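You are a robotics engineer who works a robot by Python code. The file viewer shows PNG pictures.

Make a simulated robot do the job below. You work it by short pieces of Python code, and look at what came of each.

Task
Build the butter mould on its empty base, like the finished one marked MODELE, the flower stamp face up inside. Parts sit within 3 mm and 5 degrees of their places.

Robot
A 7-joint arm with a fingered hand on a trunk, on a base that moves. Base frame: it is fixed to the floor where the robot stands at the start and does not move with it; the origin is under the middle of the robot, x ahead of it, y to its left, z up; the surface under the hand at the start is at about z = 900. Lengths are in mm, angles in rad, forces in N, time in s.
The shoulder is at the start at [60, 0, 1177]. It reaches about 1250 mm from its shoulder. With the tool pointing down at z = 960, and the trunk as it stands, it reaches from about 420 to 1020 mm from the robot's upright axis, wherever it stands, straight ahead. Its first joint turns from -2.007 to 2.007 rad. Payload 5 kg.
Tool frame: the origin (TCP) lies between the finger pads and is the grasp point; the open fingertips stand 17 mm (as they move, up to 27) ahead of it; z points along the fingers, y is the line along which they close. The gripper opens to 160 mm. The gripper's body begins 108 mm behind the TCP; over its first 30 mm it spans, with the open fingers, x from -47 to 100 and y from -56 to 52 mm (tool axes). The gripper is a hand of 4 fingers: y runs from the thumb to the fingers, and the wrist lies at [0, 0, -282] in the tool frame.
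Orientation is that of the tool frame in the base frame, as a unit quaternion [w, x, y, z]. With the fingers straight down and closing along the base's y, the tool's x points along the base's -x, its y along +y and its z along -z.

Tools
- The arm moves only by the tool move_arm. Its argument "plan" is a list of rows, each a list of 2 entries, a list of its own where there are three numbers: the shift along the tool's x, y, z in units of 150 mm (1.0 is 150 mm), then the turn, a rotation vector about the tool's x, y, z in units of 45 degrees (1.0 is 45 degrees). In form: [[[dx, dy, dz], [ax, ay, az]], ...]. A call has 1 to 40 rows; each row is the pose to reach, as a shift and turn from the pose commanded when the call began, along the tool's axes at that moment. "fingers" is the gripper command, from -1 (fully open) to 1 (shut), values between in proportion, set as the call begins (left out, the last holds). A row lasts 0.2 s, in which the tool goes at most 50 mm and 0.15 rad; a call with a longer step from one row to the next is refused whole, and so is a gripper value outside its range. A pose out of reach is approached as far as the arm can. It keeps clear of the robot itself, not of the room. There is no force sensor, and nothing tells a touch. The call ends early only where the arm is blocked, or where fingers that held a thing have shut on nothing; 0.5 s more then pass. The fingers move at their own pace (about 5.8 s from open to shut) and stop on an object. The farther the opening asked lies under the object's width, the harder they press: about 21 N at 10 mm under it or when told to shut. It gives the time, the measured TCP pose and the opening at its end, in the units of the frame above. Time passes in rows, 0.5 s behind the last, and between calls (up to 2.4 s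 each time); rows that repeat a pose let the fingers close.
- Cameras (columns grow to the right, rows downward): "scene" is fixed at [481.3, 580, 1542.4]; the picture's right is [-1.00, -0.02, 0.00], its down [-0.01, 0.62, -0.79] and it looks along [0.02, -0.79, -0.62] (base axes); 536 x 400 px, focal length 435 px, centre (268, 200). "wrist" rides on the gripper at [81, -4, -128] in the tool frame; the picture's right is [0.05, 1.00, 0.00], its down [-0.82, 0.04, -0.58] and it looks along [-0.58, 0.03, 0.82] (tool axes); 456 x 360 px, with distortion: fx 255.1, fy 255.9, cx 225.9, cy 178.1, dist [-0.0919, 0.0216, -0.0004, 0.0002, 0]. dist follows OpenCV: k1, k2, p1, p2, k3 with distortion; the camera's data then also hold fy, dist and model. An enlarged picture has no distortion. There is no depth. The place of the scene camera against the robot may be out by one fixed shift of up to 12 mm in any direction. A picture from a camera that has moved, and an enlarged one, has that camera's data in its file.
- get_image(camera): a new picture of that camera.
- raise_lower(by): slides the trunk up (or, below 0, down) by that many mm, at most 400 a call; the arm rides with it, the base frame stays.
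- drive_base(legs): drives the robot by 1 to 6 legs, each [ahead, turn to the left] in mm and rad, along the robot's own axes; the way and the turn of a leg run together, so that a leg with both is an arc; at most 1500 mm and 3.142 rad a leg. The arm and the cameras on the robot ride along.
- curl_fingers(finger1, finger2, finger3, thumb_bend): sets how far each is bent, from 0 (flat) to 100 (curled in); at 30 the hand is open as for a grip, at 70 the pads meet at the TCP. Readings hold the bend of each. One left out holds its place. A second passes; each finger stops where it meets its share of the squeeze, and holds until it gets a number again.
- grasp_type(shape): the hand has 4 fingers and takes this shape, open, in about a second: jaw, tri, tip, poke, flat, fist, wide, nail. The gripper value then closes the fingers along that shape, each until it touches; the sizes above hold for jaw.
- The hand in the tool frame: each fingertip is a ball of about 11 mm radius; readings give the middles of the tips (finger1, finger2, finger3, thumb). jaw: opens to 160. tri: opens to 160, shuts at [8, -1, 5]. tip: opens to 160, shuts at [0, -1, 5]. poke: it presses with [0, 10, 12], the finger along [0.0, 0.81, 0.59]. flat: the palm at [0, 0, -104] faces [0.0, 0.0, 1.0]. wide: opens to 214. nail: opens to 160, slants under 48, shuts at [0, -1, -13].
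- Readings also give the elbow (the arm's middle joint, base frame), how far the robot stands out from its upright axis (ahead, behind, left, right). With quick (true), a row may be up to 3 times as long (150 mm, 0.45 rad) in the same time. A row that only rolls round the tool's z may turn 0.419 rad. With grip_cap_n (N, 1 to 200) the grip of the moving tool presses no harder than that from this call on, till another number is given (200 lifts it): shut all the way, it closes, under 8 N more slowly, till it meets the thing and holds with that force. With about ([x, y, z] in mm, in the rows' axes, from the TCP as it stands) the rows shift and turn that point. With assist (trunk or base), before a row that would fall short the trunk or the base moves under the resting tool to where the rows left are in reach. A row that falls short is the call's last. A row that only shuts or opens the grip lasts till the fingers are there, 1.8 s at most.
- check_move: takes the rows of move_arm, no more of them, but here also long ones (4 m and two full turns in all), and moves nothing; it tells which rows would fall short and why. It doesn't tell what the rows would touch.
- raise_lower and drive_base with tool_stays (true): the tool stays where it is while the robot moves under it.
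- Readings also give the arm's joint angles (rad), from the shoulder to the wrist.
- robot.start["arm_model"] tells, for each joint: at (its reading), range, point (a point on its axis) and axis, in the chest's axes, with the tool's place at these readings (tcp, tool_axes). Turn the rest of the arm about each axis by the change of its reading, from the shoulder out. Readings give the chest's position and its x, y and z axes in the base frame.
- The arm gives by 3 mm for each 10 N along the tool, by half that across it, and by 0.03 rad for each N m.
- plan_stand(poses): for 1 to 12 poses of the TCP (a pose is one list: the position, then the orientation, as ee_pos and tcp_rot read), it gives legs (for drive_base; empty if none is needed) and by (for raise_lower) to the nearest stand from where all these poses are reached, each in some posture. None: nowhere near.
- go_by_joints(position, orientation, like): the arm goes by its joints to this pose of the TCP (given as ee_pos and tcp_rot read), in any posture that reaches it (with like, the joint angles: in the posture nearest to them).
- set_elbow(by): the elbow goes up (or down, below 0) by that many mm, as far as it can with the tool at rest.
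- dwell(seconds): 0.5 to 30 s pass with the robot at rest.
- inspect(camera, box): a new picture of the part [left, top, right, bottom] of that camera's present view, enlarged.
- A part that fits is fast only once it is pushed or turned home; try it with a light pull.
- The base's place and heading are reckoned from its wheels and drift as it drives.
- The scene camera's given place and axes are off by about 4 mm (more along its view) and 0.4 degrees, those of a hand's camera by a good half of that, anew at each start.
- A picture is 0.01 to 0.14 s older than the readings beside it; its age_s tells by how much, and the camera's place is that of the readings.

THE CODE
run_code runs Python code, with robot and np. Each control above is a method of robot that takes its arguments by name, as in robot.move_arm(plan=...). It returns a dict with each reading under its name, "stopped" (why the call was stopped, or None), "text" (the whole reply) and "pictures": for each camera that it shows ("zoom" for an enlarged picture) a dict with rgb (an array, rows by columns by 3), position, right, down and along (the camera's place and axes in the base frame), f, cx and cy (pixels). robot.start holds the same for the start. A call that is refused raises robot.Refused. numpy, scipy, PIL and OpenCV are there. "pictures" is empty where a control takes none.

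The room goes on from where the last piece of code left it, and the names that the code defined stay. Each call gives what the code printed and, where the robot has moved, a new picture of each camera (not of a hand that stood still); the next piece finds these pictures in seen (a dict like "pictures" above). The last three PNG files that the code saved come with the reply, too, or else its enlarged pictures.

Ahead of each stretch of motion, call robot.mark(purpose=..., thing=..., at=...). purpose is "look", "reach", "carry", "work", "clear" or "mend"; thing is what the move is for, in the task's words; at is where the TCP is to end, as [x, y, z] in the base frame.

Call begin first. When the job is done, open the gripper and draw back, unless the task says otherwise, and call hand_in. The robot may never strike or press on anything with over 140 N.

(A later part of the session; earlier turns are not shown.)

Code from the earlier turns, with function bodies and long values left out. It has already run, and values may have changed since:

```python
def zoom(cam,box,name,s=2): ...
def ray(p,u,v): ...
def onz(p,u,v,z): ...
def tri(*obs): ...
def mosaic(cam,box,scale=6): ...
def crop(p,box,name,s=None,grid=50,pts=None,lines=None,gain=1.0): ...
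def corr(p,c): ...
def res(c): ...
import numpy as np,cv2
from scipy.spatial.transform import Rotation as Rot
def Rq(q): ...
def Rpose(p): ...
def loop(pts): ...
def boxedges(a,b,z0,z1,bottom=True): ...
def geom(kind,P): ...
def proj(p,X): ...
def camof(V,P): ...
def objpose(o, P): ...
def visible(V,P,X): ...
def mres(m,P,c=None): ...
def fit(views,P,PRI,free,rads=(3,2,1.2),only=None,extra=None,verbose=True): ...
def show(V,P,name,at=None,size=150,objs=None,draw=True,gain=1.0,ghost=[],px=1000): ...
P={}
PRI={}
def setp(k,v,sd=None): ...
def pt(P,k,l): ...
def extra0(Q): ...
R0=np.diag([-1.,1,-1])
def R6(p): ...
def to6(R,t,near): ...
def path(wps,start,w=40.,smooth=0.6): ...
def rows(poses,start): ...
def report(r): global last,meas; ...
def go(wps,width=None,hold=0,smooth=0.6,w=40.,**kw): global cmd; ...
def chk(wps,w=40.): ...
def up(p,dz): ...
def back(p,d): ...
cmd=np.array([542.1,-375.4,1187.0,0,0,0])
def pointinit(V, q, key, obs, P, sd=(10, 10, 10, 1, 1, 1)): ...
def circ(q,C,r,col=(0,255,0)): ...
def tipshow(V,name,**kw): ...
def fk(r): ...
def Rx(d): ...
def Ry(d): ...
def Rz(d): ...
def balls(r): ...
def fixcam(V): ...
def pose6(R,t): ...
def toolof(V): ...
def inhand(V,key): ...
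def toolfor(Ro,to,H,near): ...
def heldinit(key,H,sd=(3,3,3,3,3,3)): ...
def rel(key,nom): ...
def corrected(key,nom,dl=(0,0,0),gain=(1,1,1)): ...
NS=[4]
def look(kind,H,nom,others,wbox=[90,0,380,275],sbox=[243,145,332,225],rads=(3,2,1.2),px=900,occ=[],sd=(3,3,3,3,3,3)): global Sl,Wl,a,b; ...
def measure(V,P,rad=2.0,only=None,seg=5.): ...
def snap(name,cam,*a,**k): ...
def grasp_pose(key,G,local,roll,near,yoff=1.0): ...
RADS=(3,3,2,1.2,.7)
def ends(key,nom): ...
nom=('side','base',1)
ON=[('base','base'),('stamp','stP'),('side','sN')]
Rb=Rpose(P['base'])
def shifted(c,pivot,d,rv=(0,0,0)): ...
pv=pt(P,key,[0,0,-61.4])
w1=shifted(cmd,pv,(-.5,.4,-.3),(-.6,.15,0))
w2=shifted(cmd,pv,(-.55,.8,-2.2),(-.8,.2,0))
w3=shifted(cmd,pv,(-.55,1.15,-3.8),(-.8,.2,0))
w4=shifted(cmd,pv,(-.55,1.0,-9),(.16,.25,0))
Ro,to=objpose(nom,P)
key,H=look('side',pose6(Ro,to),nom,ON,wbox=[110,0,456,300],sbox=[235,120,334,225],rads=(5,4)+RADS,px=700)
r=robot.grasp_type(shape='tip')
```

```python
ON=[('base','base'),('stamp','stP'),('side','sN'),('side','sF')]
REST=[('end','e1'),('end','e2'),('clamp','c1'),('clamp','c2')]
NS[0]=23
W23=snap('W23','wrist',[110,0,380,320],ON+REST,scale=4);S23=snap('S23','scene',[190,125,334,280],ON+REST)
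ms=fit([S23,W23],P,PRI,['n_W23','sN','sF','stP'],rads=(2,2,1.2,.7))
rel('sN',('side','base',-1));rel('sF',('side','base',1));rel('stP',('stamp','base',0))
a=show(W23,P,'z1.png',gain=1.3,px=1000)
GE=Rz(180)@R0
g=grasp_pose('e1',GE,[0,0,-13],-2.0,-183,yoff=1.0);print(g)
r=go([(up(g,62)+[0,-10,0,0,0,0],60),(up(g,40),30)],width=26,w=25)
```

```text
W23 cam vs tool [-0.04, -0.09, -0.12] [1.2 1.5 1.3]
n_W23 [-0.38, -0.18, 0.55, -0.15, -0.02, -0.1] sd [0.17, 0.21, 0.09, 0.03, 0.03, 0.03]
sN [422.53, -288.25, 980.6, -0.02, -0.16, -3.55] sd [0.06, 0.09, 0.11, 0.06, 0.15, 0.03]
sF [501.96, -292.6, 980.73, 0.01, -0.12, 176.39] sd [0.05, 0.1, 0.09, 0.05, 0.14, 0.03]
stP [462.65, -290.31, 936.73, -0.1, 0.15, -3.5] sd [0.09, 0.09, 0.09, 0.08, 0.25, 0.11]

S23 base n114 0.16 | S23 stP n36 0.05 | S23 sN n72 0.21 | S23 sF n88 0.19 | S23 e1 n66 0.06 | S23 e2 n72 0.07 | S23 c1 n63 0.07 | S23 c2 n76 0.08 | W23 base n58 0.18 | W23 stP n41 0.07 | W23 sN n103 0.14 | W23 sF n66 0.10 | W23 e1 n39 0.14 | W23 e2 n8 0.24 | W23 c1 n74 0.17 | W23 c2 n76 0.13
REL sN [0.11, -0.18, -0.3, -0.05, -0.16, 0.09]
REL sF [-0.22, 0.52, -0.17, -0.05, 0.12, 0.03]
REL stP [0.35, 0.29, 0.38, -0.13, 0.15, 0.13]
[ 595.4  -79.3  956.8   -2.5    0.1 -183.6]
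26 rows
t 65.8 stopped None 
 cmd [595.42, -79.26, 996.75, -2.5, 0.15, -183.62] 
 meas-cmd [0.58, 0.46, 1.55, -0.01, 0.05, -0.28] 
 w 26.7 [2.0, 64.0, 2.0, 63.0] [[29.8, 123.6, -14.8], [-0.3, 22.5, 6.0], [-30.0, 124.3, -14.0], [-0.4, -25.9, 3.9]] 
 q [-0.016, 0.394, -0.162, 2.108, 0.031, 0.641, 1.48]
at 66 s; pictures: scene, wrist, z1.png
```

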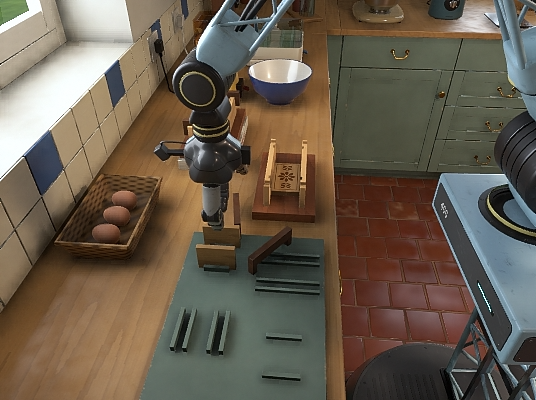

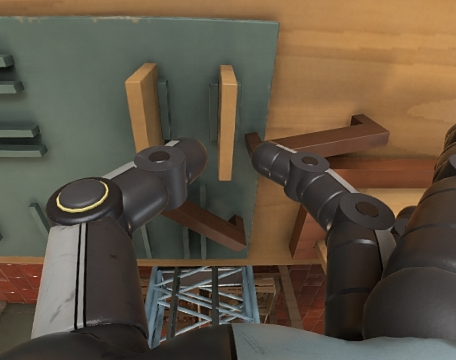

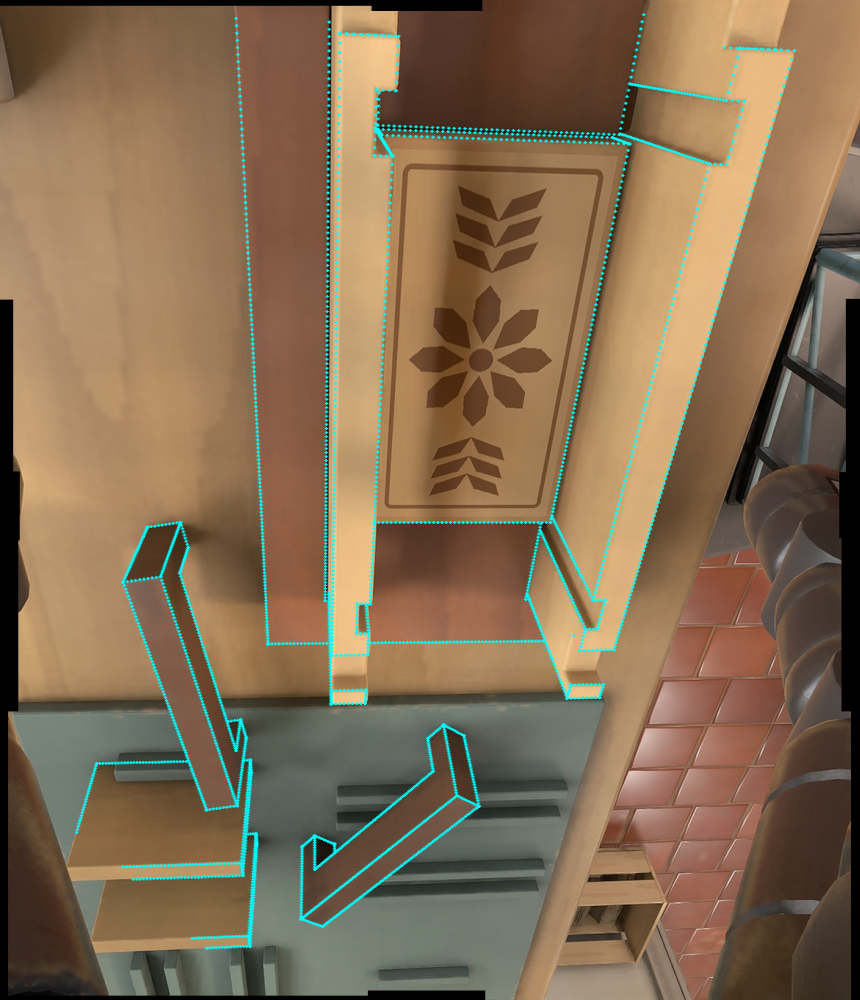

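```python
def balls(r):
    R=Rq(r['tcp_rot']);t=np.array(r['ee_pos']);out=[]
    for i,tip in enumerate(r['fingertips']):
        tip=np.array(tip);o=abs(tip[1])-51
        if i<3:
            root=np.array([tip[0],42,-104]);rr=[12,14.5,15.5,17]
            ch=[tip,tip+[0,15-.15*o,-21],np.array([tip[0],70+.45*o,-55]),root] if o<30 else [tip,tip*.8+root*.2+[0,3,-2],tip*.48+root*.52+[0,4,-3],root]
        else: ch=[tip,tip+[0,-5+.2*o,-24],np.array([0,-71.4-.45*o,-57]),np.array([0,-30,-104])];rr=[14,17,19,19]
        for j in range(3):
            for s in np.linspace(0,1,6): out.append((t+R@(ch[j]*(1-s)+ch[j+1]*s),rr[j]*(1-s)+rr[j+1]*s))
        for j in(1,2):
            for dx in(-6,6): out.append((t+R@(ch[j]+[dx,0,0]),rr[j]))
    for z in(-140,-160,-200,-240,-280): out.append((t+R@np.array([0,0,z]),62))
    out.append((t+R@np.array([95,-4,-146]),20))
    return out
def prelook(objs,box=[90,20,400,280]):
    NS[0]+=1;n='W%d'%NS[0];V=snap(n,'wrist',box,objs);globals()[n]=V
    fit([V],P,PRI,['n_'+n],rads=(2.5,2,1.2,.7))
    R,t=toolof(V);o=to6(R,t,cmd[5])-cmd;print('tool-cmd',np.round(o,2).tolist());return o
o=prelook(REST+ON)
assert np.abs(o[:3]).max()<2.5 and 22<last['grip_width']<31
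g=grasp_pose('e1',GE,[0,0,-13],-3.0,-183,yoff=1.2)
r=go([(g-np.r_[o[:3],0,0,o[5]],60)],smooth=.4)
assert np.abs(meas-cmd)[:3].max()<3.5
r=go([],width=0,hold=1,grip_cap_n=12)
key,H=look('end',P['e1'],None,REST[1:],wbox=[90,0,400,280],sbox=[180,185,300,280],px=700,rads=RADS)
print(P[key]-P['e1'],pose6(GE@H[0],H[1]))
```

```text
W24 cam vs tool [-0.02, -0.09, -0.02] [-0.3 -0.3  2.2]
n_W24 [-1.25, 0.67, 1.0, 0.13, 0.21, -0.01] sd [0.17, 0.2, 0.11, 0.05, 0.04, 0.03]

W24 e1 n64 0.19 | W24 e2 n44 0.12 | W24 c1 n50 0.12 | W24 c2 n38 0.15 | W24 base n35 0.27 | W24 sN n14 0.13
tool-cmd [-0.28, 1.11, 1.24, -0.19, -0.12, -0.16]
6 rows
t 67.3 stopped None 
 cmd [595.7, -80.48, 955.54, -3.5, 0.21, -183.47] 
 meas-cmd [0.4, -0.42, -0.04, 0.07, 0.13, -0.09] 
 w 26.7 [2.0, 64.0, 2.0, 63.0] [[29.8, 123.6, -14.8], [-0.3, 22.5, 6.0], [-30.0, 124.3, -14.0], [-0.4, -25.9, 3.9]] 
 q [-0.026, 0.466, -0.168, 2.122, 0.026, 0.557, 1.484]
1 rows
t 69.0 stopped None 
 cmd [595.7, -80.48, 955.54, -3.5, 0.21, -183.47] 
 meas-cmd [0.4, -0.22, 0.36, 0.07, 0.01, -0.09] 
 w 5.8 [14.0, 69.0, 14.0, 68.0] [[30.7, 110.0, -3.9], [-0.3, 11.8, 5.4], [-29.3, 109.4, -3.5], [-0.2, -14.6, 3.9]] 
 q [-0.026, 0.464, -0.168, 2.122, 0.026, 0.557, 1.484]
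W25 cam vs tool [0.04, 0.05, 0.17] [0.1 1.4 1.1]
h25 [595.11, -79.92, 964.84, 1.24, -0.51, -3.44] sd [0.1, 0.11, 0.16, 0.14, 0.16, 0.11]
n_W25 [-1.56, 0.86, -0.4, 0.09, 0.23, -0.1] sd [0.24, 0.21, 0.12, 0.06, 0.06, 0.04]

S25 h25 n38 0.11 | S25 e2 n72 0.10 | S25 c1 n51 0.08 | S25 c2 n76 0.12 | W25 h25 n65 0.03 | W25 e2 n41 0.14 | W25 c1 n28 0.14 | W25 c2 n32 0.17
[-0.4 -1.5  0.4  1.7 -0.5  0.2] [-0.7  1.  -8.1  4.8 -0.4 -0.2]
at 69 s; pictures: scene, wrist, z1.png, z2.png
```

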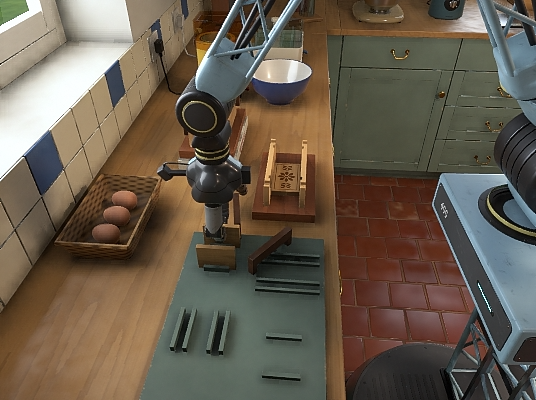

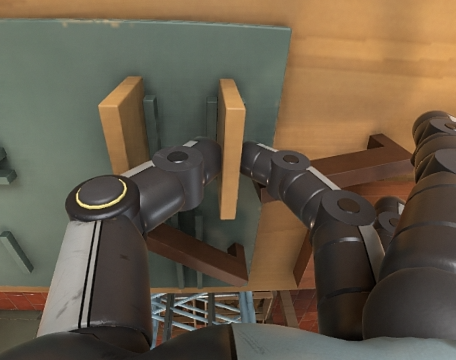

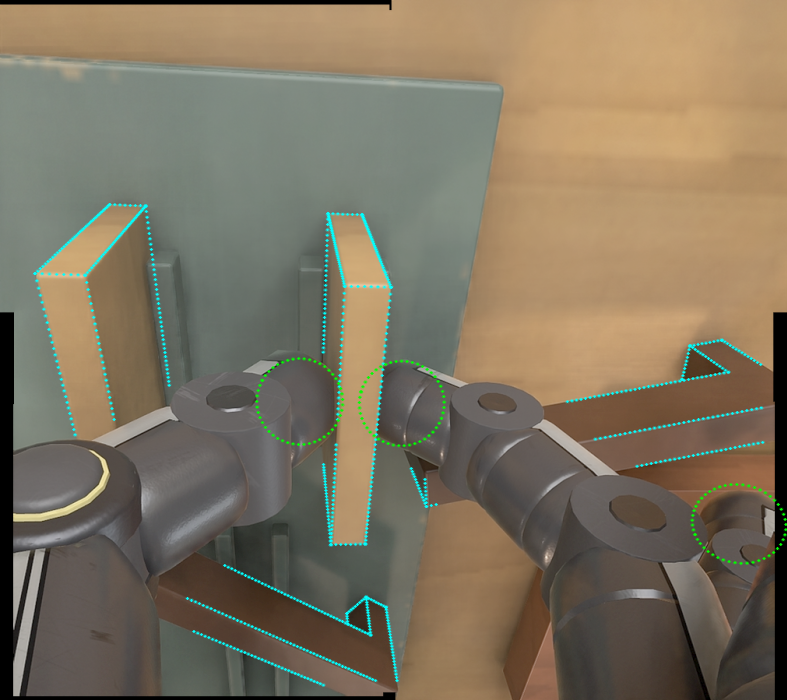

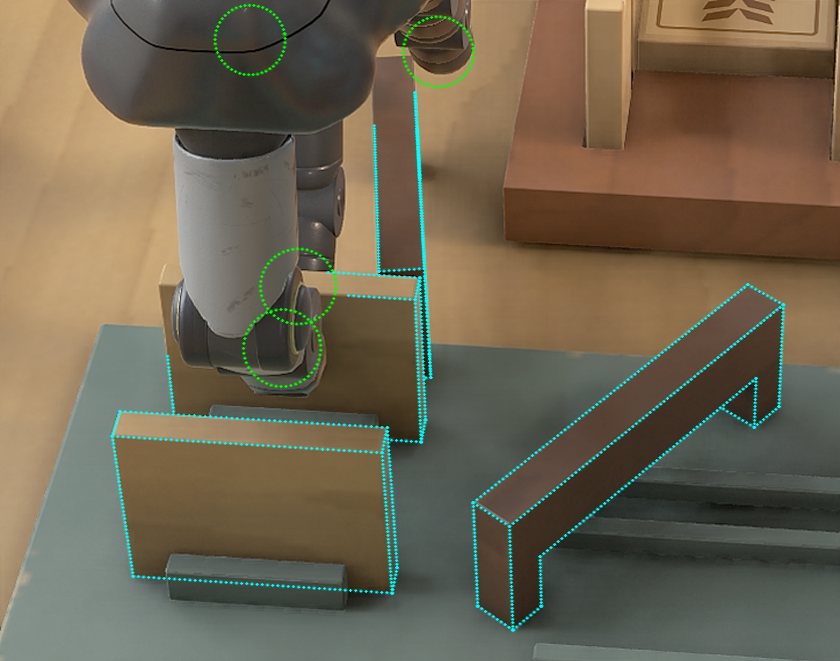

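```python
nom=('end','base',-1);Ro,to=objpose(nom,P);tg=toolfor(Ro,to,H,-183);print(tg)
robot.mark(purpose='carry',thing='first end board of the mould',at=tg[:3].tolist())
r=go([(up(cmd,18),50),(up(cmd,95),140),(up(tg,82)+[5,10,0,0,0,0],200),(up(tg,63),60)])
key,H=look('end',H,nom,ON,wbox=[0,0,380,300],sbox=[240,100,334,215],rads=RADS,sd=(3,3,3,5,5,5))
ends(key,nom);print(pose6(GE@H[0],H[1]))
```

```text
[ 458.8 -355.5  972.4   -4.7    0.7 -183.4]
17 rows
t 72.9 stopped None 
 cmd [458.83, -355.53, 1035.38, -4.72, 0.75, -183.44] 
 meas-cmd [0.07, 0.53, 0.62, 0.04, -0.03, -0.0] 
 w 5.8 [25.0, 69.0, 24.0, 68.0] [[29.7, 97.3, 3.3], [-0.3, 11.8, 5.4], [-30.0, 97.9, 3.6], [-0.2, -14.6, 3.9]] 
 q [0.396, 0.321, -0.337, 2.131, 0.056, 0.663, 0.874]
W26 cam vs tool [0.05, -0.04, -0.12] [ 2.5 -0.7  1.2]
h26 [459.56, -355.68, 1044.26, 0.13, 0.38, -3.67] sd [0.09, 0.13, 0.12, 0.12, 0.14, 0.1]
n_W26 [0.12, -0.67, -0.38, 0.02, 0.06, -0.0] sd [0.23, 0.17, 0.13, 0.04, 0.05, 0.03]

S26 h26 n60 0.18 | S26 base n83 0.18 | S26 stP n36 0.09 | S26 sN n75 0.23 | S26 sF n77 0.19 | W26 h26 n69 0.05 | W26 base n95 0.29 | W26 stP n19 0.07 | W26 sN n55 0.15 | W26 sF n68 0.14
REL h26 [1.4, 0.23, 63.72, 0.1, 0.38, -0.03]
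  corner [-35.87, -64.97, 63.97]
  corner [37.93, -65.02, 63.48]
[-0.6  1.  -8.1  4.9  0.  -0.2]
at 73 s; pictures: scene, wrist, z1.png, z2.png
```

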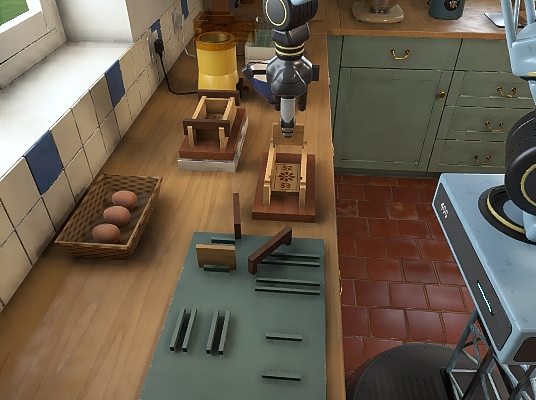

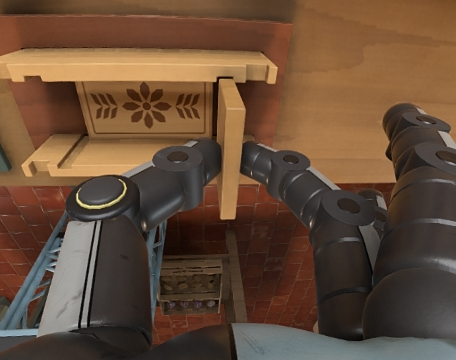

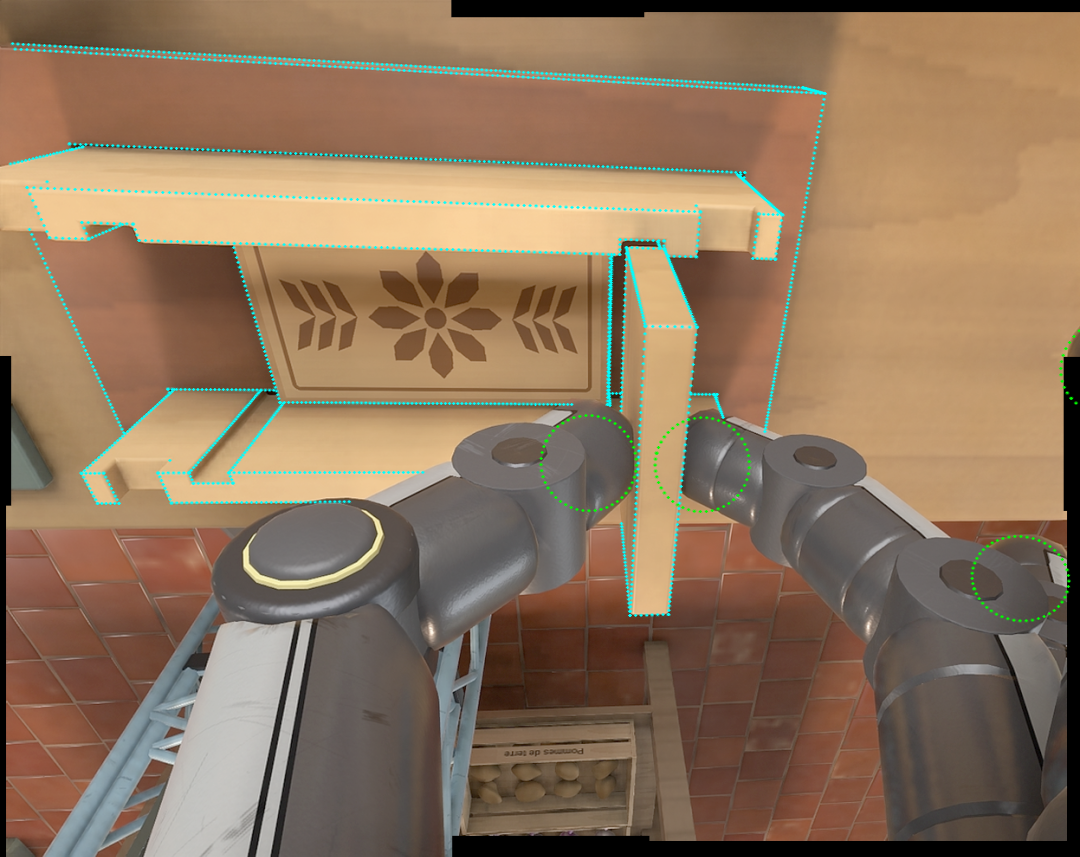

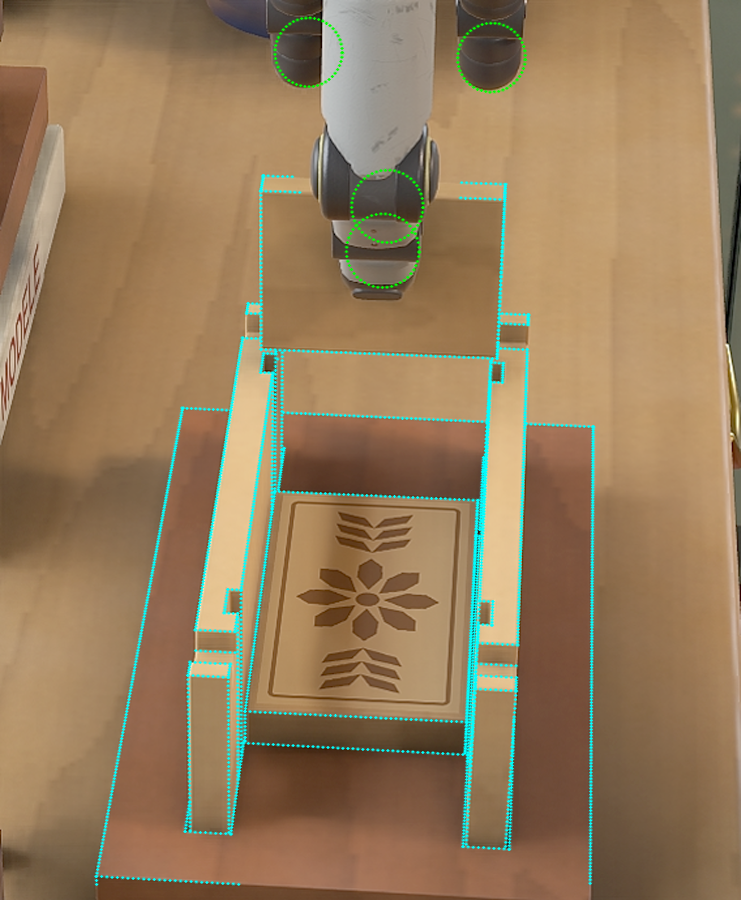

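```python
def corrected(key,nom,dl=(0,0,0),gain=(1,1,1),yaw=0):
    Ro,to=objpose(nom,P);Rb=Rpose(P[nom[1]]);to=to+Rb@np.array(dl,float);Ro=Rz(yaw)@Ro
    rv=Rb@(np.array(gain)*(Rb.T@Rot.from_matrix(Ro@Rpose(P[key]).T).as_rotvec()));D=Rot.from_rotvec(rv).as_matrix()
    return to6(D@R6(cmd),to+D@(cmd[:3]-P[key][:3]),cmd[5])
r=go([(corrected(key,nom,(-.05,.17,57.5),yaw=.45),20)],smooth=.3)
key,H=look('end',H,nom,ON,wbox=[0,0,380,300],sbox=[240,100,334,215],rads=(2,2,1.2,.7),px=600)
ends(key,nom)
c=show(Wl,P,'z3.png',at=pt(P,key,[37,0,-55]),size=25,gain=1.,draw=False,px=600)
```

```text
4 rows
t 73.9 stopped None 
 cmd [457.44, -355.52, 1029.15, -4.84, 0.34, -182.97] 
 meas-cmd [1.36, -0.48, -0.05, 0.26, -0.1, -0.01] 
 w 5.8 [25.0, 69.0, 24.0, 68.0] [[29.7, 97.3, 3.3], [-0.3, 11.8, 5.4], [-30.0, 97.9, 3.6], [-0.2, -14.6, 3.9]] 
 q [0.407, 0.323, -0.33, 2.145, 0.065, 0.639, 0.853]
W27 cam vs tool [-0.11, -0.08, -0.01] [0.3 1.3 2.7]
h27 [457.62, -355.44, 1038.12, 0.18, -0.14, -3.14] sd [0.1, 0.12, 0.12, 0.13, 0.17, 0.1]
n_W27 [-0.77, 0.82, -0.03, 0.01, 0.05, -0.0] sd [0.22, 0.17, 0.13, 0.04, 0.05, 0.03]

S27 h27 n46 0.24 | S27 base n83 0.18 | S27 stP n36 0.09 | S27 sN n70 0.22 | S27 sF n73 0.19 | W27 h27 n69 0.05 | W27 base n96 0.26 | W27 stP n16 0.11 | W27 sN n50 0.13 | W27 sF n70 0.18
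REL h27 [-0.55, 0.35, 57.59, 0.15, -0.15, 0.5]
  corner [-37.31, -65.14, 57.49]
  corner [36.49, -64.5, 57.68]
at 74 s; pictures: scene, wrist, z1.png, z2.png, z3.png
```

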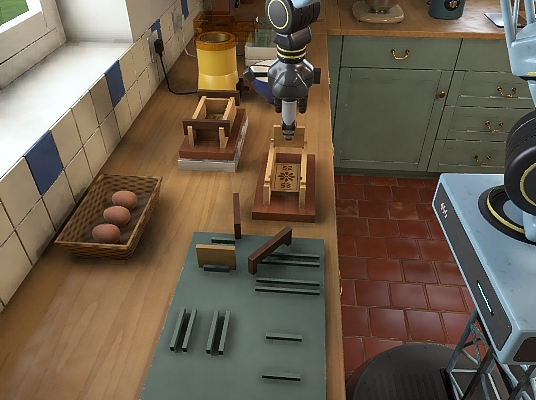

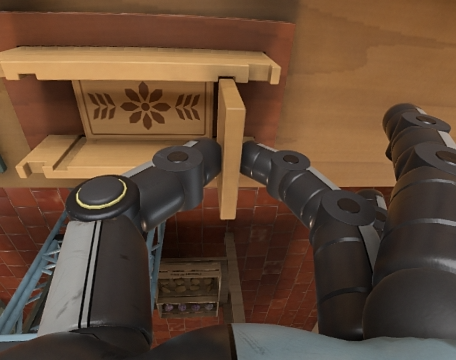

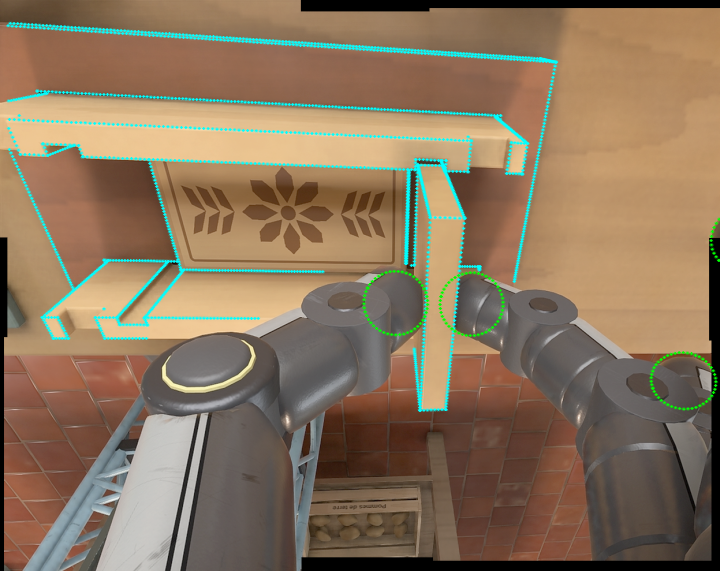

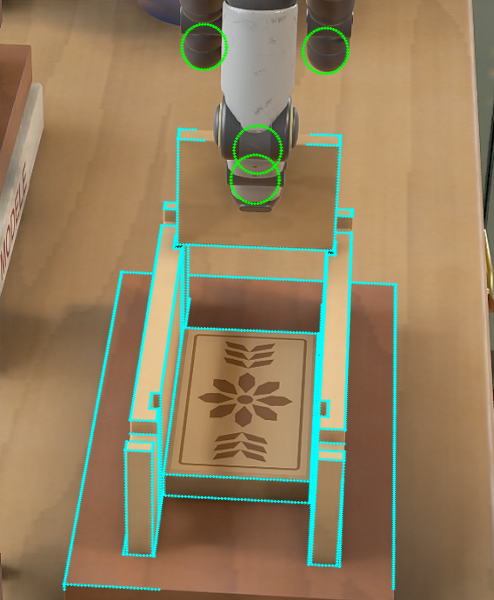

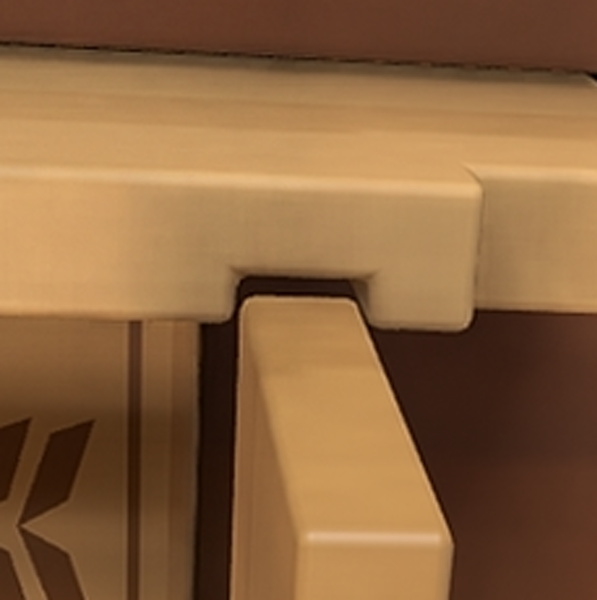

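```python
r=go([(corrected(key,nom,(-.2,.03,57),gain=(.5,.5,0)),5),(corrected(key,nom,(-.2,.03,48),gain=(.5,.5,0)),20)],smooth=.2)
key,H=look('end',H,nom,ON,wbox=[0,0,380,300],sbox=[240,100,334,215],rads=(2,2,1.2,.7),px=600)
ends(key,nom);print(pose6(GE@H[0],H[1]))
c=show(Wl,P,'z3.png',at=pt(P,key,[37,0,-50]),size=25,gain=1.,draw=False,px=500)
```

```text
5 rows
t 75.2 stopped None 
 cmd [457.75, -355.87, 1019.57, -4.91, 0.41, -182.97] 
 meas-cmd [0.75, 0.67, -0.07, 0.33, -0.18, -0.02] 
 w 5.8 [25.0, 69.0, 24.0, 68.0] [[29.7, 97.3, 3.3], [-0.3, 11.8, 5.4], [-30.0, 97.9, 3.6], [-0.2, -14.6, 3.9]] 
 q [0.412, 0.34, -0.326, 2.15, 0.073, 0.618, 0.848]
W28 cam vs tool [-0.07, -0.12, -0.09] [ 1.6 -0.1  2.2]
h28 [458.26, -355.69, 1028.27, 0.16, -0.29, -3.15] sd [0.09, 0.12, 0.12, 0.13, 0.2, 0.1]
n_W28 [-0.04, -0.18, -0.27, -0.04, 0.09, -0.03] sd [0.22, 0.17, 0.13, 0.04, 0.05, 0.03]

S28 h28 n41 0.19 | S28 base n83 0.18 | S28 stP n36 0.09 | S28 sN n67 0.23 | S28 sF n72 0.20 | W28 h28 n61 0.04 | W28 base n95 0.23 | W28 stP n16 0.10 | W28 sN n49 0.14 | W28 sF n61 0.19
REL h28 [0.1, 0.13, 47.73, 0.13, -0.3, 0.49]
  corner [-36.51, -65.37, 47.54]
  corner [37.29, -64.75, 47.92]
[-0.7  1.  -8.2  4.8 -0.3 -0.2]
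at 75 s; pictures: scene, wrist, z1.png, z2.png, z3.png
```

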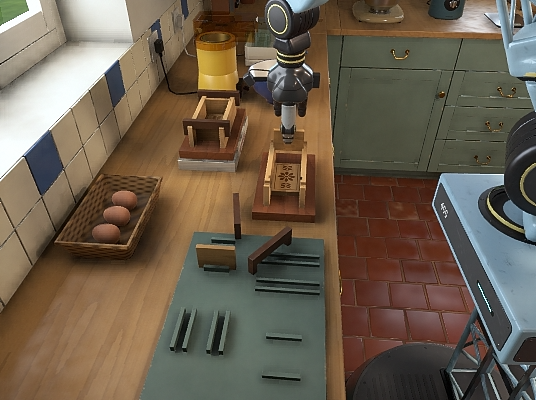

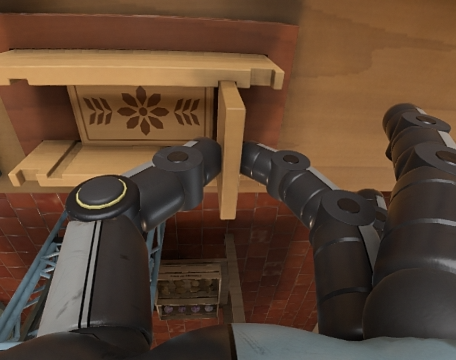

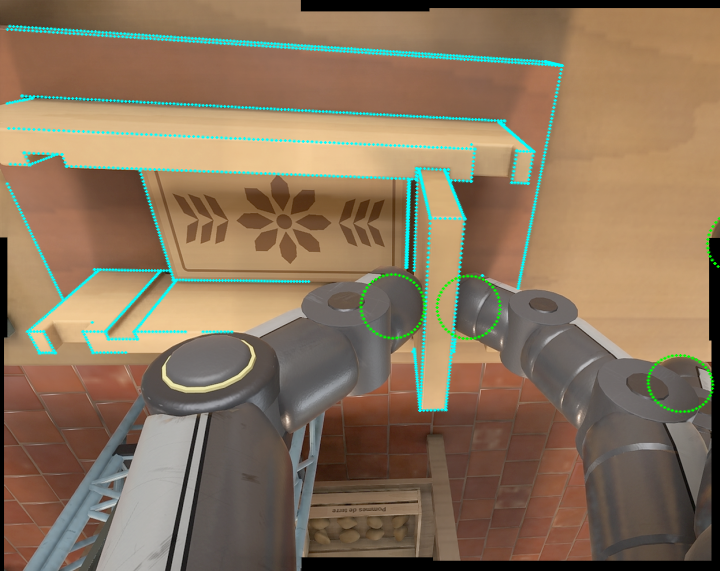

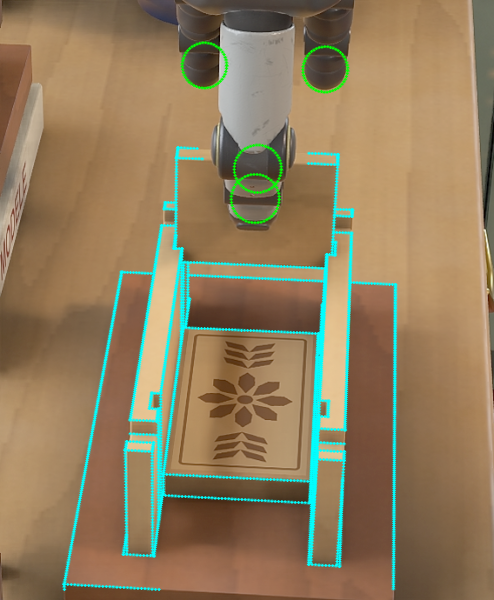

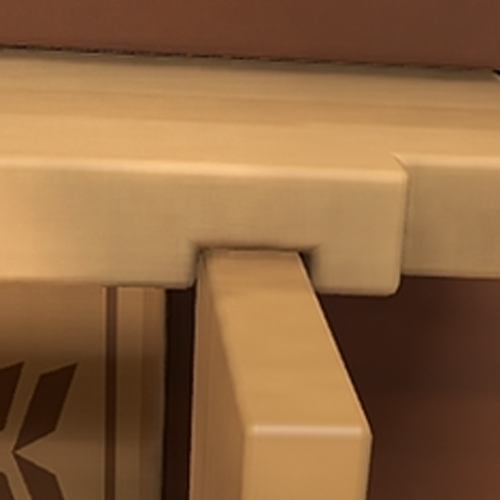

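```python
r=go([(corrected(key,nom,(-.1,.05,-1.0),gain=(.5,.7,0)),35)],smooth=.4)
key,H=look('end',H,nom,ON,wbox=[0,0,380,300],sbox=[240,120,334,215],rads=(2,2,1.2,.7),px=700)
ends(key,nom);print(pose6(GE@H[0],H[1]))
```

```text
9 rows
t 77.6 stopped None 
 cmd [457.51, -355.91, 970.84, -4.96, 0.63, -182.96] 
 meas-cmd [-0.01, -0.69, 2.06, 0.05, -0.04, -0.03] 
 w 5.3 [27.0, 69.0, 26.0, 68.0] [[30.6, 94.6, 3.9], [-0.3, 11.8, 5.4], [-30.1, 95.1, 4.5], [-0.2, -14.6, 3.9]] 
 q [0.442, 0.422, -0.293, 2.169, 0.096, 0.524, 0.833]
W29 cam vs tool [0.19, -0.0, -0.01] [ 0.9 -0.2  0.8]
h29 [455.53, -356.14, 980.63, 0.54, -0.11, -3.2] sd [1.13, 0.11, 0.26, 0.22, 0.51, 0.22]
n_W29 [-0.5, -0.54, 0.24, -0.0, -0.14, -0.07] sd [0.19, 0.15, 0.12, 0.05, 0.06, 0.03]

S29 h29 n4 0.03 | S29 base n76 0.22 | S29 stP n39 0.12 | S29 sN n78 0.25 | S29 sF n79 0.19 | W29 h29 n31 0.03 | W29 base n71 0.07 | W29 stP n16 0.08 | W29 sN n52 0.15 | W29 sF n48 0.12
REL h29 [-2.59, -0.52, 0.1, 0.51, -0.11, 0.43]
  corner [-39.39, -65.62, 0.03]
  corner [34.41, -65.06, 0.17]
[-2.4  1.2 -8.1  5.2 -0.4 -0.2]
at 78 s; pictures: scene, wrist, z1.png, z2.png
```

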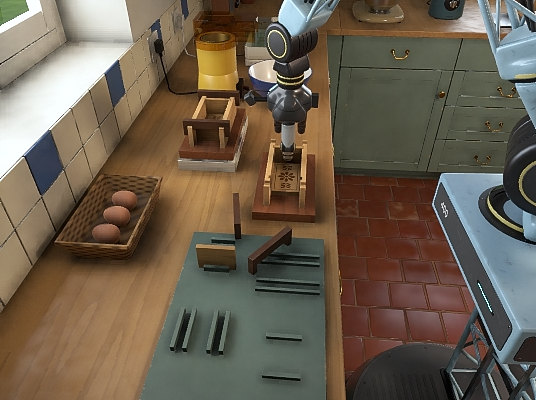

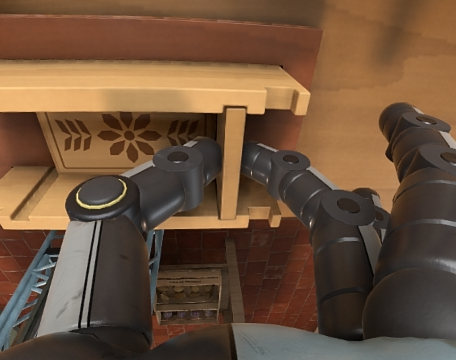

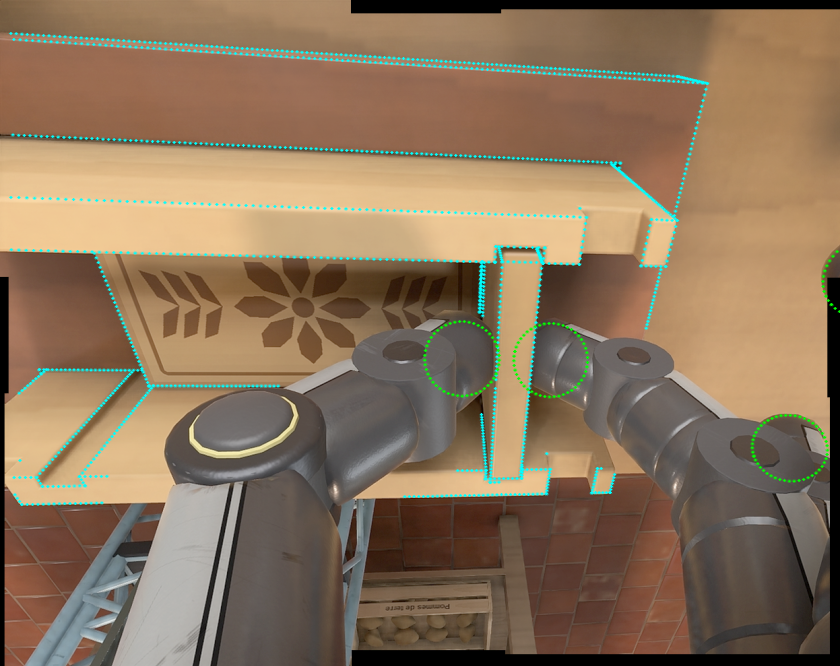

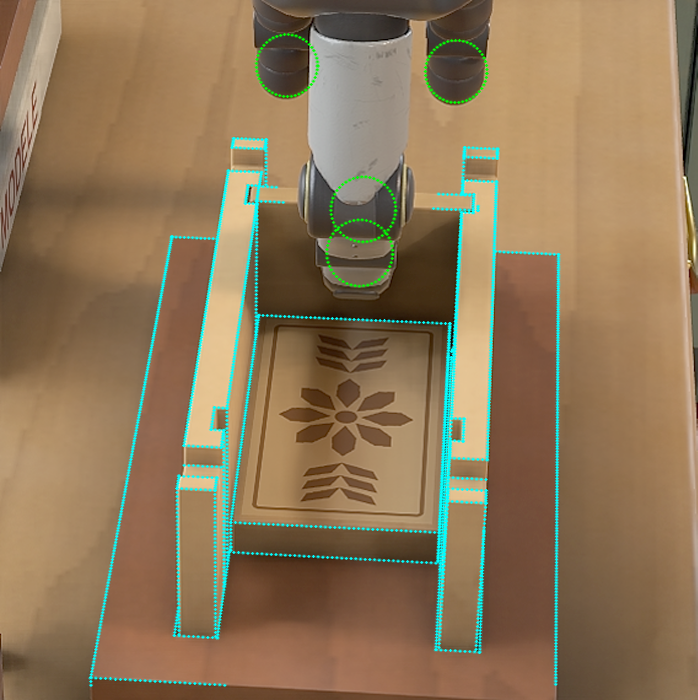

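```python
Ro,to=objpose(nom,P);setp('eF',pose6(Rz(.45)@Ro,to+Rb@[-.3,-.3,0]),[1,1,1,1,1,1]);ON.append(('end','eF'))
robot.mark(purpose='clear',thing='first end board of the mould',at=(cmd[:3]+[0,0,70]).tolist())
r=go([],width=26,hold=1)
assert r['grip_width']>22
g=grasp_pose('e2',R0,[0,0,-13],-3.5,-3,yoff=1.2);print(g)
robot.mark(purpose='reach',thing='second end board of the mould',at=g[:3].tolist())
wps=[(up(cmd,40),90),(up(cmd,80),160),(up(g,65),200),(up(g,38),80)]
r=go(wps,smooth=.5)
REST=[('end','e2'),('clamp','c1'),('clamp','c2')]
o=prelook(REST,[0,0,400,280])
a=show(globals()['W%d'%NS[0]],P,'z1.png',gain=1.3,px=700)
```

```text
1 rows
t 79.3 stopped None 
 cmd [457.51, -355.91, 970.84, -4.96, 0.63, -182.96] 
 meas-cmd [0.39, -1.19, -0.14, 0.05, -0.04, -0.03] 
 w 25.9 [2.0, 64.0, 2.0, 64.0] [[30.2, 123.5, -15.2], [0.2, 22.8, 6.5], [-29.6, 123.7, -13.8], [0.5, -26.2, 4.3]] 
 q [0.442, 0.422, -0.293, 2.169, 0.096, 0.524, 0.834]
[599.3 -17.9 956.7   3.1  -0.2  -3.6]
31 rows
t 85.8 stopped None 
 cmd [599.34, -17.92, 994.7, 3.14, -0.22, -3.59] 
 meas-cmd [-0.14, 0.82, 0.7, -0.04, 0.12, 0.03] 
 w 25.9 [1.0, 64.0, 2.0, 64.0] [[30.6, 124.9, -14.4], [0.2, 22.8, 6.5], [-31.1, 126.0, -15.3], [0.5, -26.2, 4.3]] 
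 q [0.452, 0.429, 0.464, 2.112, -0.222, 0.651, -1.356]
W30 cam vs tool [-0.15, -0.09, -0.01] [-0.8  0.1  0.8]
n_W30 [-0.33, 0.07, -0.01, -0.01, -0.05, -0.03] sd [0.23, 0.28, 0.24, 0.08, 0.06, 0.05]

W30 e2 n70 0.09 | W30 c1 n51 0.12 | W30 c2 n7 0.13
tool-cmd [-0.18, 0.35, 0.86, -0.18, 0.06, 0.03]
at 86 s; pictures: scene, wrist, z1.png
```

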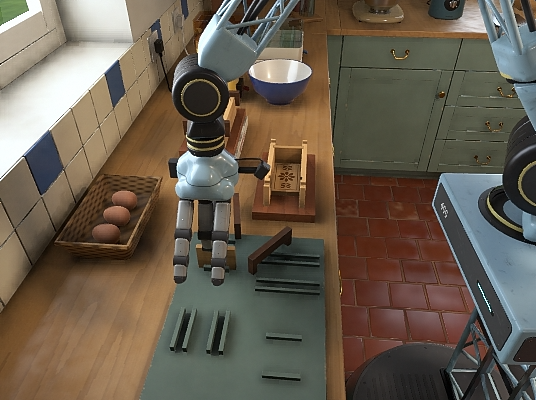

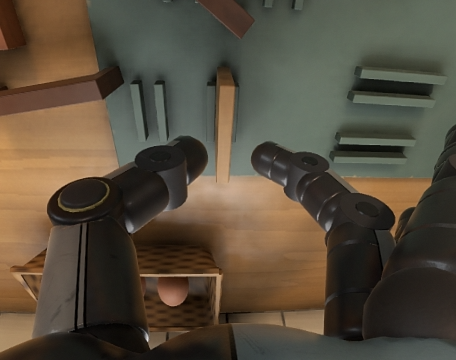

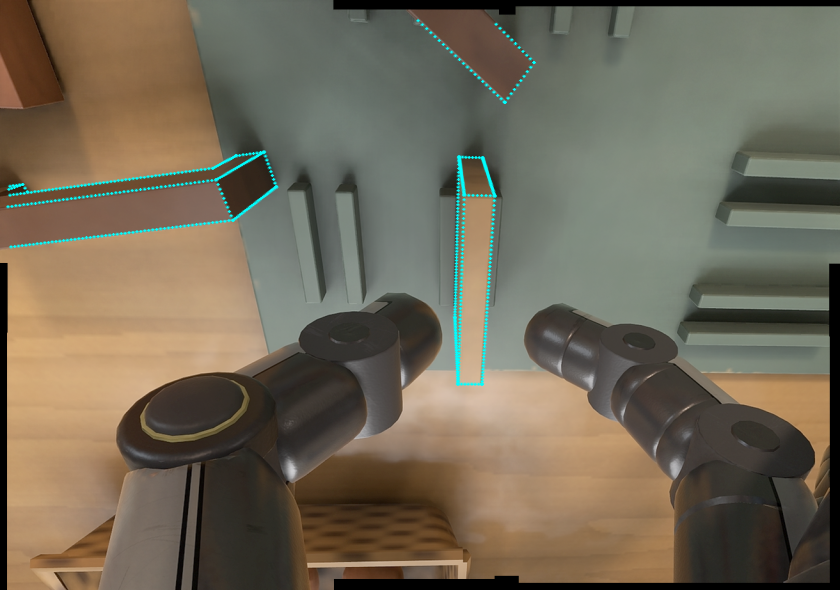

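```python
assert np.abs(o[:3]).max()<2.5 and 22<last['grip_width']<31
r=go([(g-np.r_[o[:3],0,0,o[5]],60)],smooth=.4)
assert np.abs(meas-cmd)[:3].max()<3.5
r=go([],width=0,hold=1,grip_cap_n=12)
key,H=look('end',P['e2'],None,REST[1:],wbox=[0,0,330,280],sbox=[180,200,300,280],px=700,rads=RADS)
print(P[key]-P['e2'],pose6(R0@H[0],H[1]))
assert np.abs(P[key]-P['e2']).max()<3 and r['grip_width']>3
nom=('end','base',1);Ro,to=objpose(nom,P);tg=toolfor(Rz(.45)@Ro,to,H,-3);print(tg)
robot.mark(purpose='carry',thing='second end board of the mould',at=tg[:3].tolist())
r=go([(up(cmd,18),50),(up(cmd,92),140),(up(tg,80)+[5,10,0,0,0,0],200),(up(tg,60)+[-.4,0,0,0,0,0],60)])
key,H=look('end',H,nom,ON,wbox=[0,0,380,300],sbox=[240,125,334,225],rads=RADS,sd=(3,3,3,5,5,5),px=800)
ends(key,nom);print(pose6(R0@H[0],H[1]))
c=show(Wl,P,'z3.png',at=pt(P,key,[-37,0,-55]),size=25,gain=1.,draw=False,px=500)
```

```text
6 rows
t 87.5 stopped None 
 cmd [599.52, -18.27, 955.84, 3.14, -0.22, -3.62] 
 meas-cmd [-0.12, -0.03, 0.36, -0.04, 0.12, 0.06] 
 w 25.9 [1.0, 64.0, 2.0, 64.0] [[30.6, 124.9, -14.4], [0.2, 22.8, 6.5], [-31.1, 126.0, -15.3], [0.5, -26.2, 4.3]] 
 q [0.421, 0.492, 0.428, 2.126, -0.265, 0.576, -1.323]
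1 rows
t 89.2 stopped None 
 cmd [599.52, -18.27, 955.84, 3.14, -0.22, -3.62] 
 meas-cmd [-0.12, 0.07, 0.16, -0.05, 0.01, 0.06] 
 w 6.1 [13.0, 69.0, 14.0, 68.0] [[30.2, 111.2, -3.5], [-0.4, 13.3, 5.3], [-30.4, 111.0, -4.2], [0.1, -14.5, 3.8]] 
 q [0.419, 0.492, 0.428, 2.126, -0.265, 0.576, -1.321]
W31 cam vs tool [-0.03, 0.05, -0.03] [ 0.7 -0.8  1.3]
h31 [599.45, -17.67, 965.43, -1.44, 0.12, -3.47] sd [0.1, 0.14, 0.27, 0.16, 0.15, 0.11]
n_W31 [-0.12, 0.09, -0.32, -0.0, -0.05, 0.04] sd [0.28, 0.26, 0.27, 0.09, 0.09, 0.07]

S31 h31 n30 0.09 | S31 c1 n34 0.10 | S31 c2 n76 0.08 | W31 h31 n67 0.06 | W31 c1 n39 0.14 | W31 c2 n6 0.02
[ 0.2  1.1  1.1 -1.1  0.1  0.1] [ 0.   1.4 -8.9 -4.5  0.1  0.2]
[ 466.4 -226.1  971.7    4.5   -0.4   -3.3]
16 rows
t 92.6 stopped None 
 cmd [466.01, -226.11, 1031.66, 4.52, -0.37, -3.35] 
 meas-cmd [-0.11, 0.11, 0.84, -0.17, 0.01, -0.09] 
 w 6.2 [27.0, 69.0, 24.0, 68.0] [[30.6, 95.6, 3.9], [-0.4, 13.3, 5.3], [-30.5, 98.3, 2.6], [0.1, -14.5, 3.8]] 
 q [0.927, 0.257, 0.421, 2.25, -0.052, 0.691, -1.986]
W32 cam vs tool [0.12, 0.11, 0.04] [0.9 0.3 0.9]
h32 [466.24, -225.83, 1039.72, -0.03, -0.18, -3.39] sd [0.17, 0.11, 0.18, 0.14, 0.23, 0.11]
n_W32 [-1.17, -1.12, 0.48, -0.21, 0.12, 0.02] sd [0.2, 0.17, 0.12, 0.04, 0.05, 0.03]

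S32 h32 n7 0.24 | S32 base n91 0.16 | S32 stP n15 0.07 | S32 sN n8 0.22 | S32 sF n16 0.27 | W32 h32 n65 0.04 | W32 base n86 0.28 | W32 stP n26 0.11 | W32 sN n62 0.08 | W32 sF n39 0.14 | W32 eF n29 0.09
REL h32 [-0.17, -0.4, 59.11, -0.06, -0.19, 0.25]
  corner [-36.88, 64.7, 58.99]
  corner [36.91, 65.02, 59.23]
[-0.4  1.5 -7.8 -4.6  0.1 -0. ]
at 93 s; pictures: scene, wrist, z1.png, z2.png, z3.png
```

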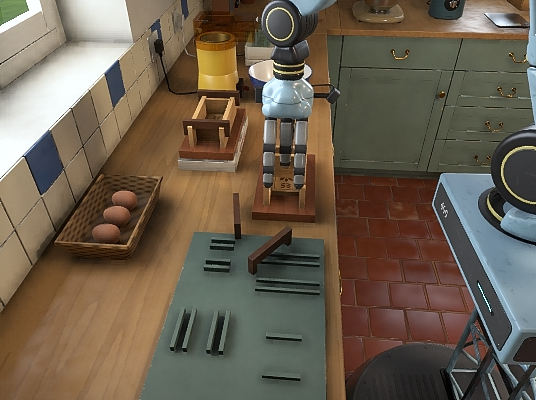

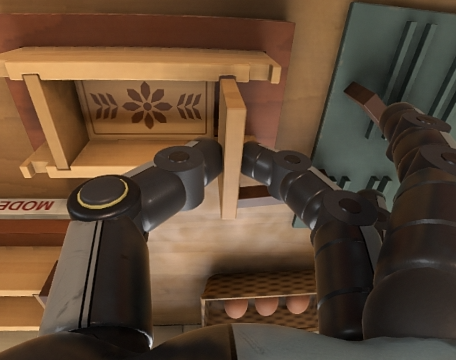

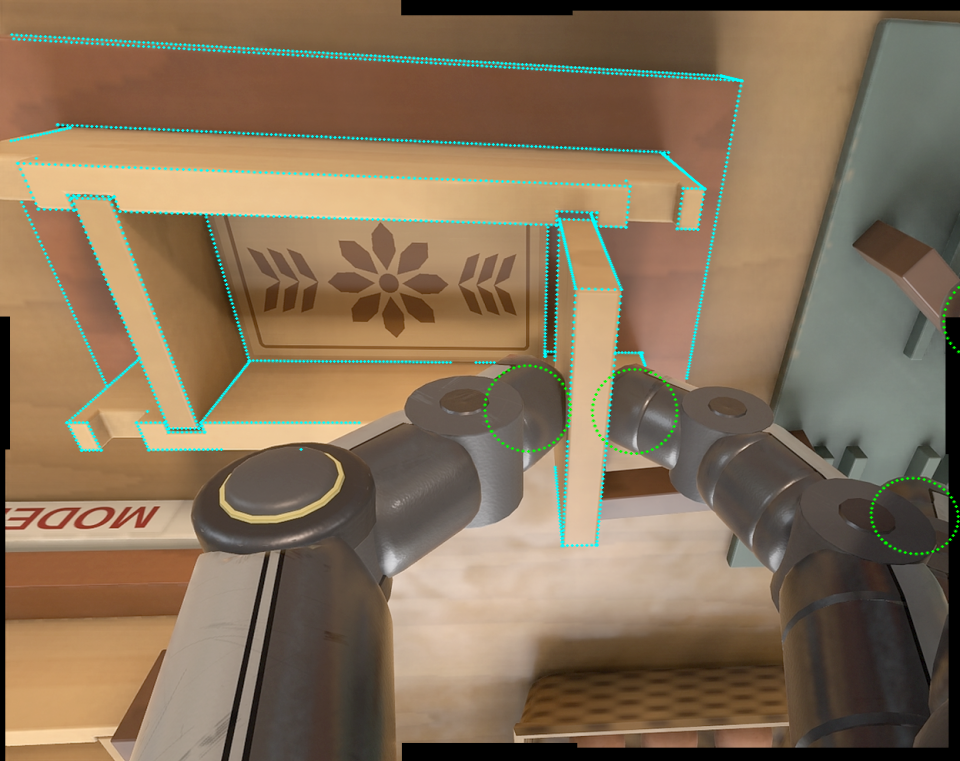

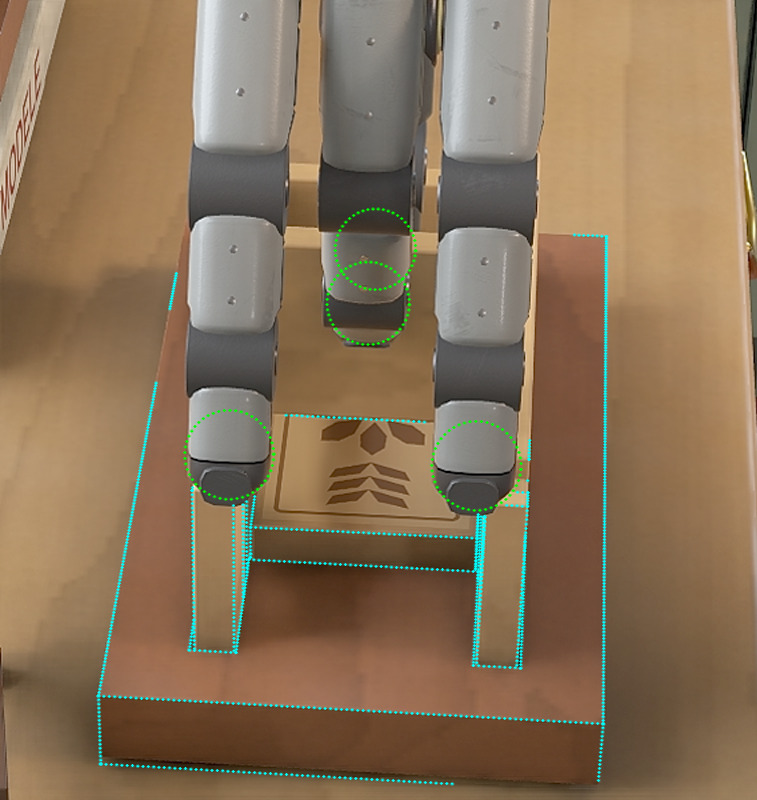

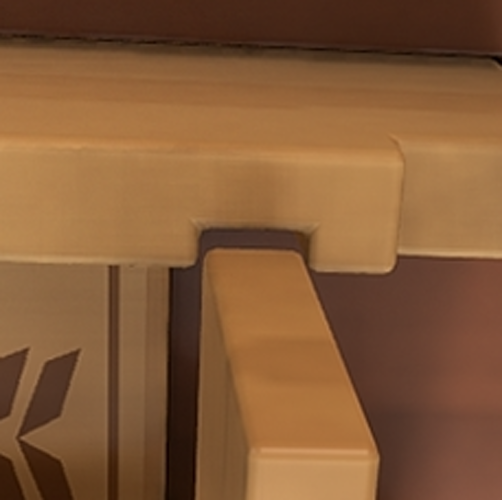

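```python
r=go([(corrected(key,nom,(-.1,.12,58),gain=(.5,.5,1),yaw=.5),5),(corrected(key,nom,(-.1,.12,48),gain=(.5,.5,1),yaw=.5),20)],smooth=.2)
key,H=look('end',H,nom,ON,wbox=[0,0,380,300],sbox=[240,125,334,225],rads=(2,2,1.2,.7),px=600)
d=rel(key,nom);print(pose6(R0@H[0],H[1]))
assert abs(d[2]-48)<1.5 and np.abs(d[[0,1,3,4,5]]).max()<1.2
r=go([(corrected(key,nom,(-.1,.15,-1.0),gain=(.5,.7,0)),35)],smooth=.4)
key,H=look('end',H,nom,ON,wbox=[0,0,380,300],sbox=[240,125,334,225],rads=(1.5,1.2,.7),px=800,sd=(.5,2,2,2,2,2))
print(pose6(R0@H[0],H[1]))
```

```text
5 rows
t 93.9 stopped None 
 cmd [466.1, -225.59, 1020.55, 4.56, -0.26, -3.1] 
 meas-cmd [-0.6, 0.19, 1.75, -0.21, -0.08, 0.12] 
 w 6.2 [27.0, 69.0, 24.0, 68.0] [[30.6, 95.6, 3.9], [-0.4, 13.3, 5.3], [-30.5, 98.3, 2.6], [0.1, -14.5, 3.8]] 
 q [0.922, 0.276, 0.417, 2.257, -0.066, 0.668, -1.983]
W33 cam vs tool [0.07, 0.18, 0.01] [1.7 0.4 1.8]
h33 [465.99, -225.25, 1030.29, -0.05, 0.09, -2.9] sd [0.18, 0.11, 0.18, 0.14, 0.32, 0.12]
n_W33 [-1.08, -0.52, 0.67, -0.07, 0.11, -0.01] sd [0.21, 0.18, 0.12, 0.05, 0.05, 0.03]

S33 h33 n7 0.14 | S33 base n94 0.18 | S33 stP n10 0.11 | S33 sN n4 0.22 | S33 sF n12 0.27 | W33 h33 n59 0.03 | W33 base n80 0.39 | W33 stP n24 0.07 | W33 sN n55 0.09 | W33 sF n35 0.14 | W33 eF n29 0.12
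REL h33 [-0.45, 0.16, 49.68, -0.08, 0.08, 0.74]
REL h33 [-0.45, 0.16, 49.68, -0.08, 0.08, 0.74]
[-0.1  1.5 -8.4 -4.5  0.2  0. ]
Traceback (most recent call last):
  File "code50", line 5, in <module>
    assert abs(d[2]-48)<1.5 and np.abs(d[[0,1,3,4,5]]).max()<1.2
           ^^^^^^^^^^^^^^^^^^^^^^^^^^^^^^^^^^^^^^^^^^^^^^^^^^^^^
AssertionError
at 94 s; pictures: scene, wrist, z1.png, z2.png
```

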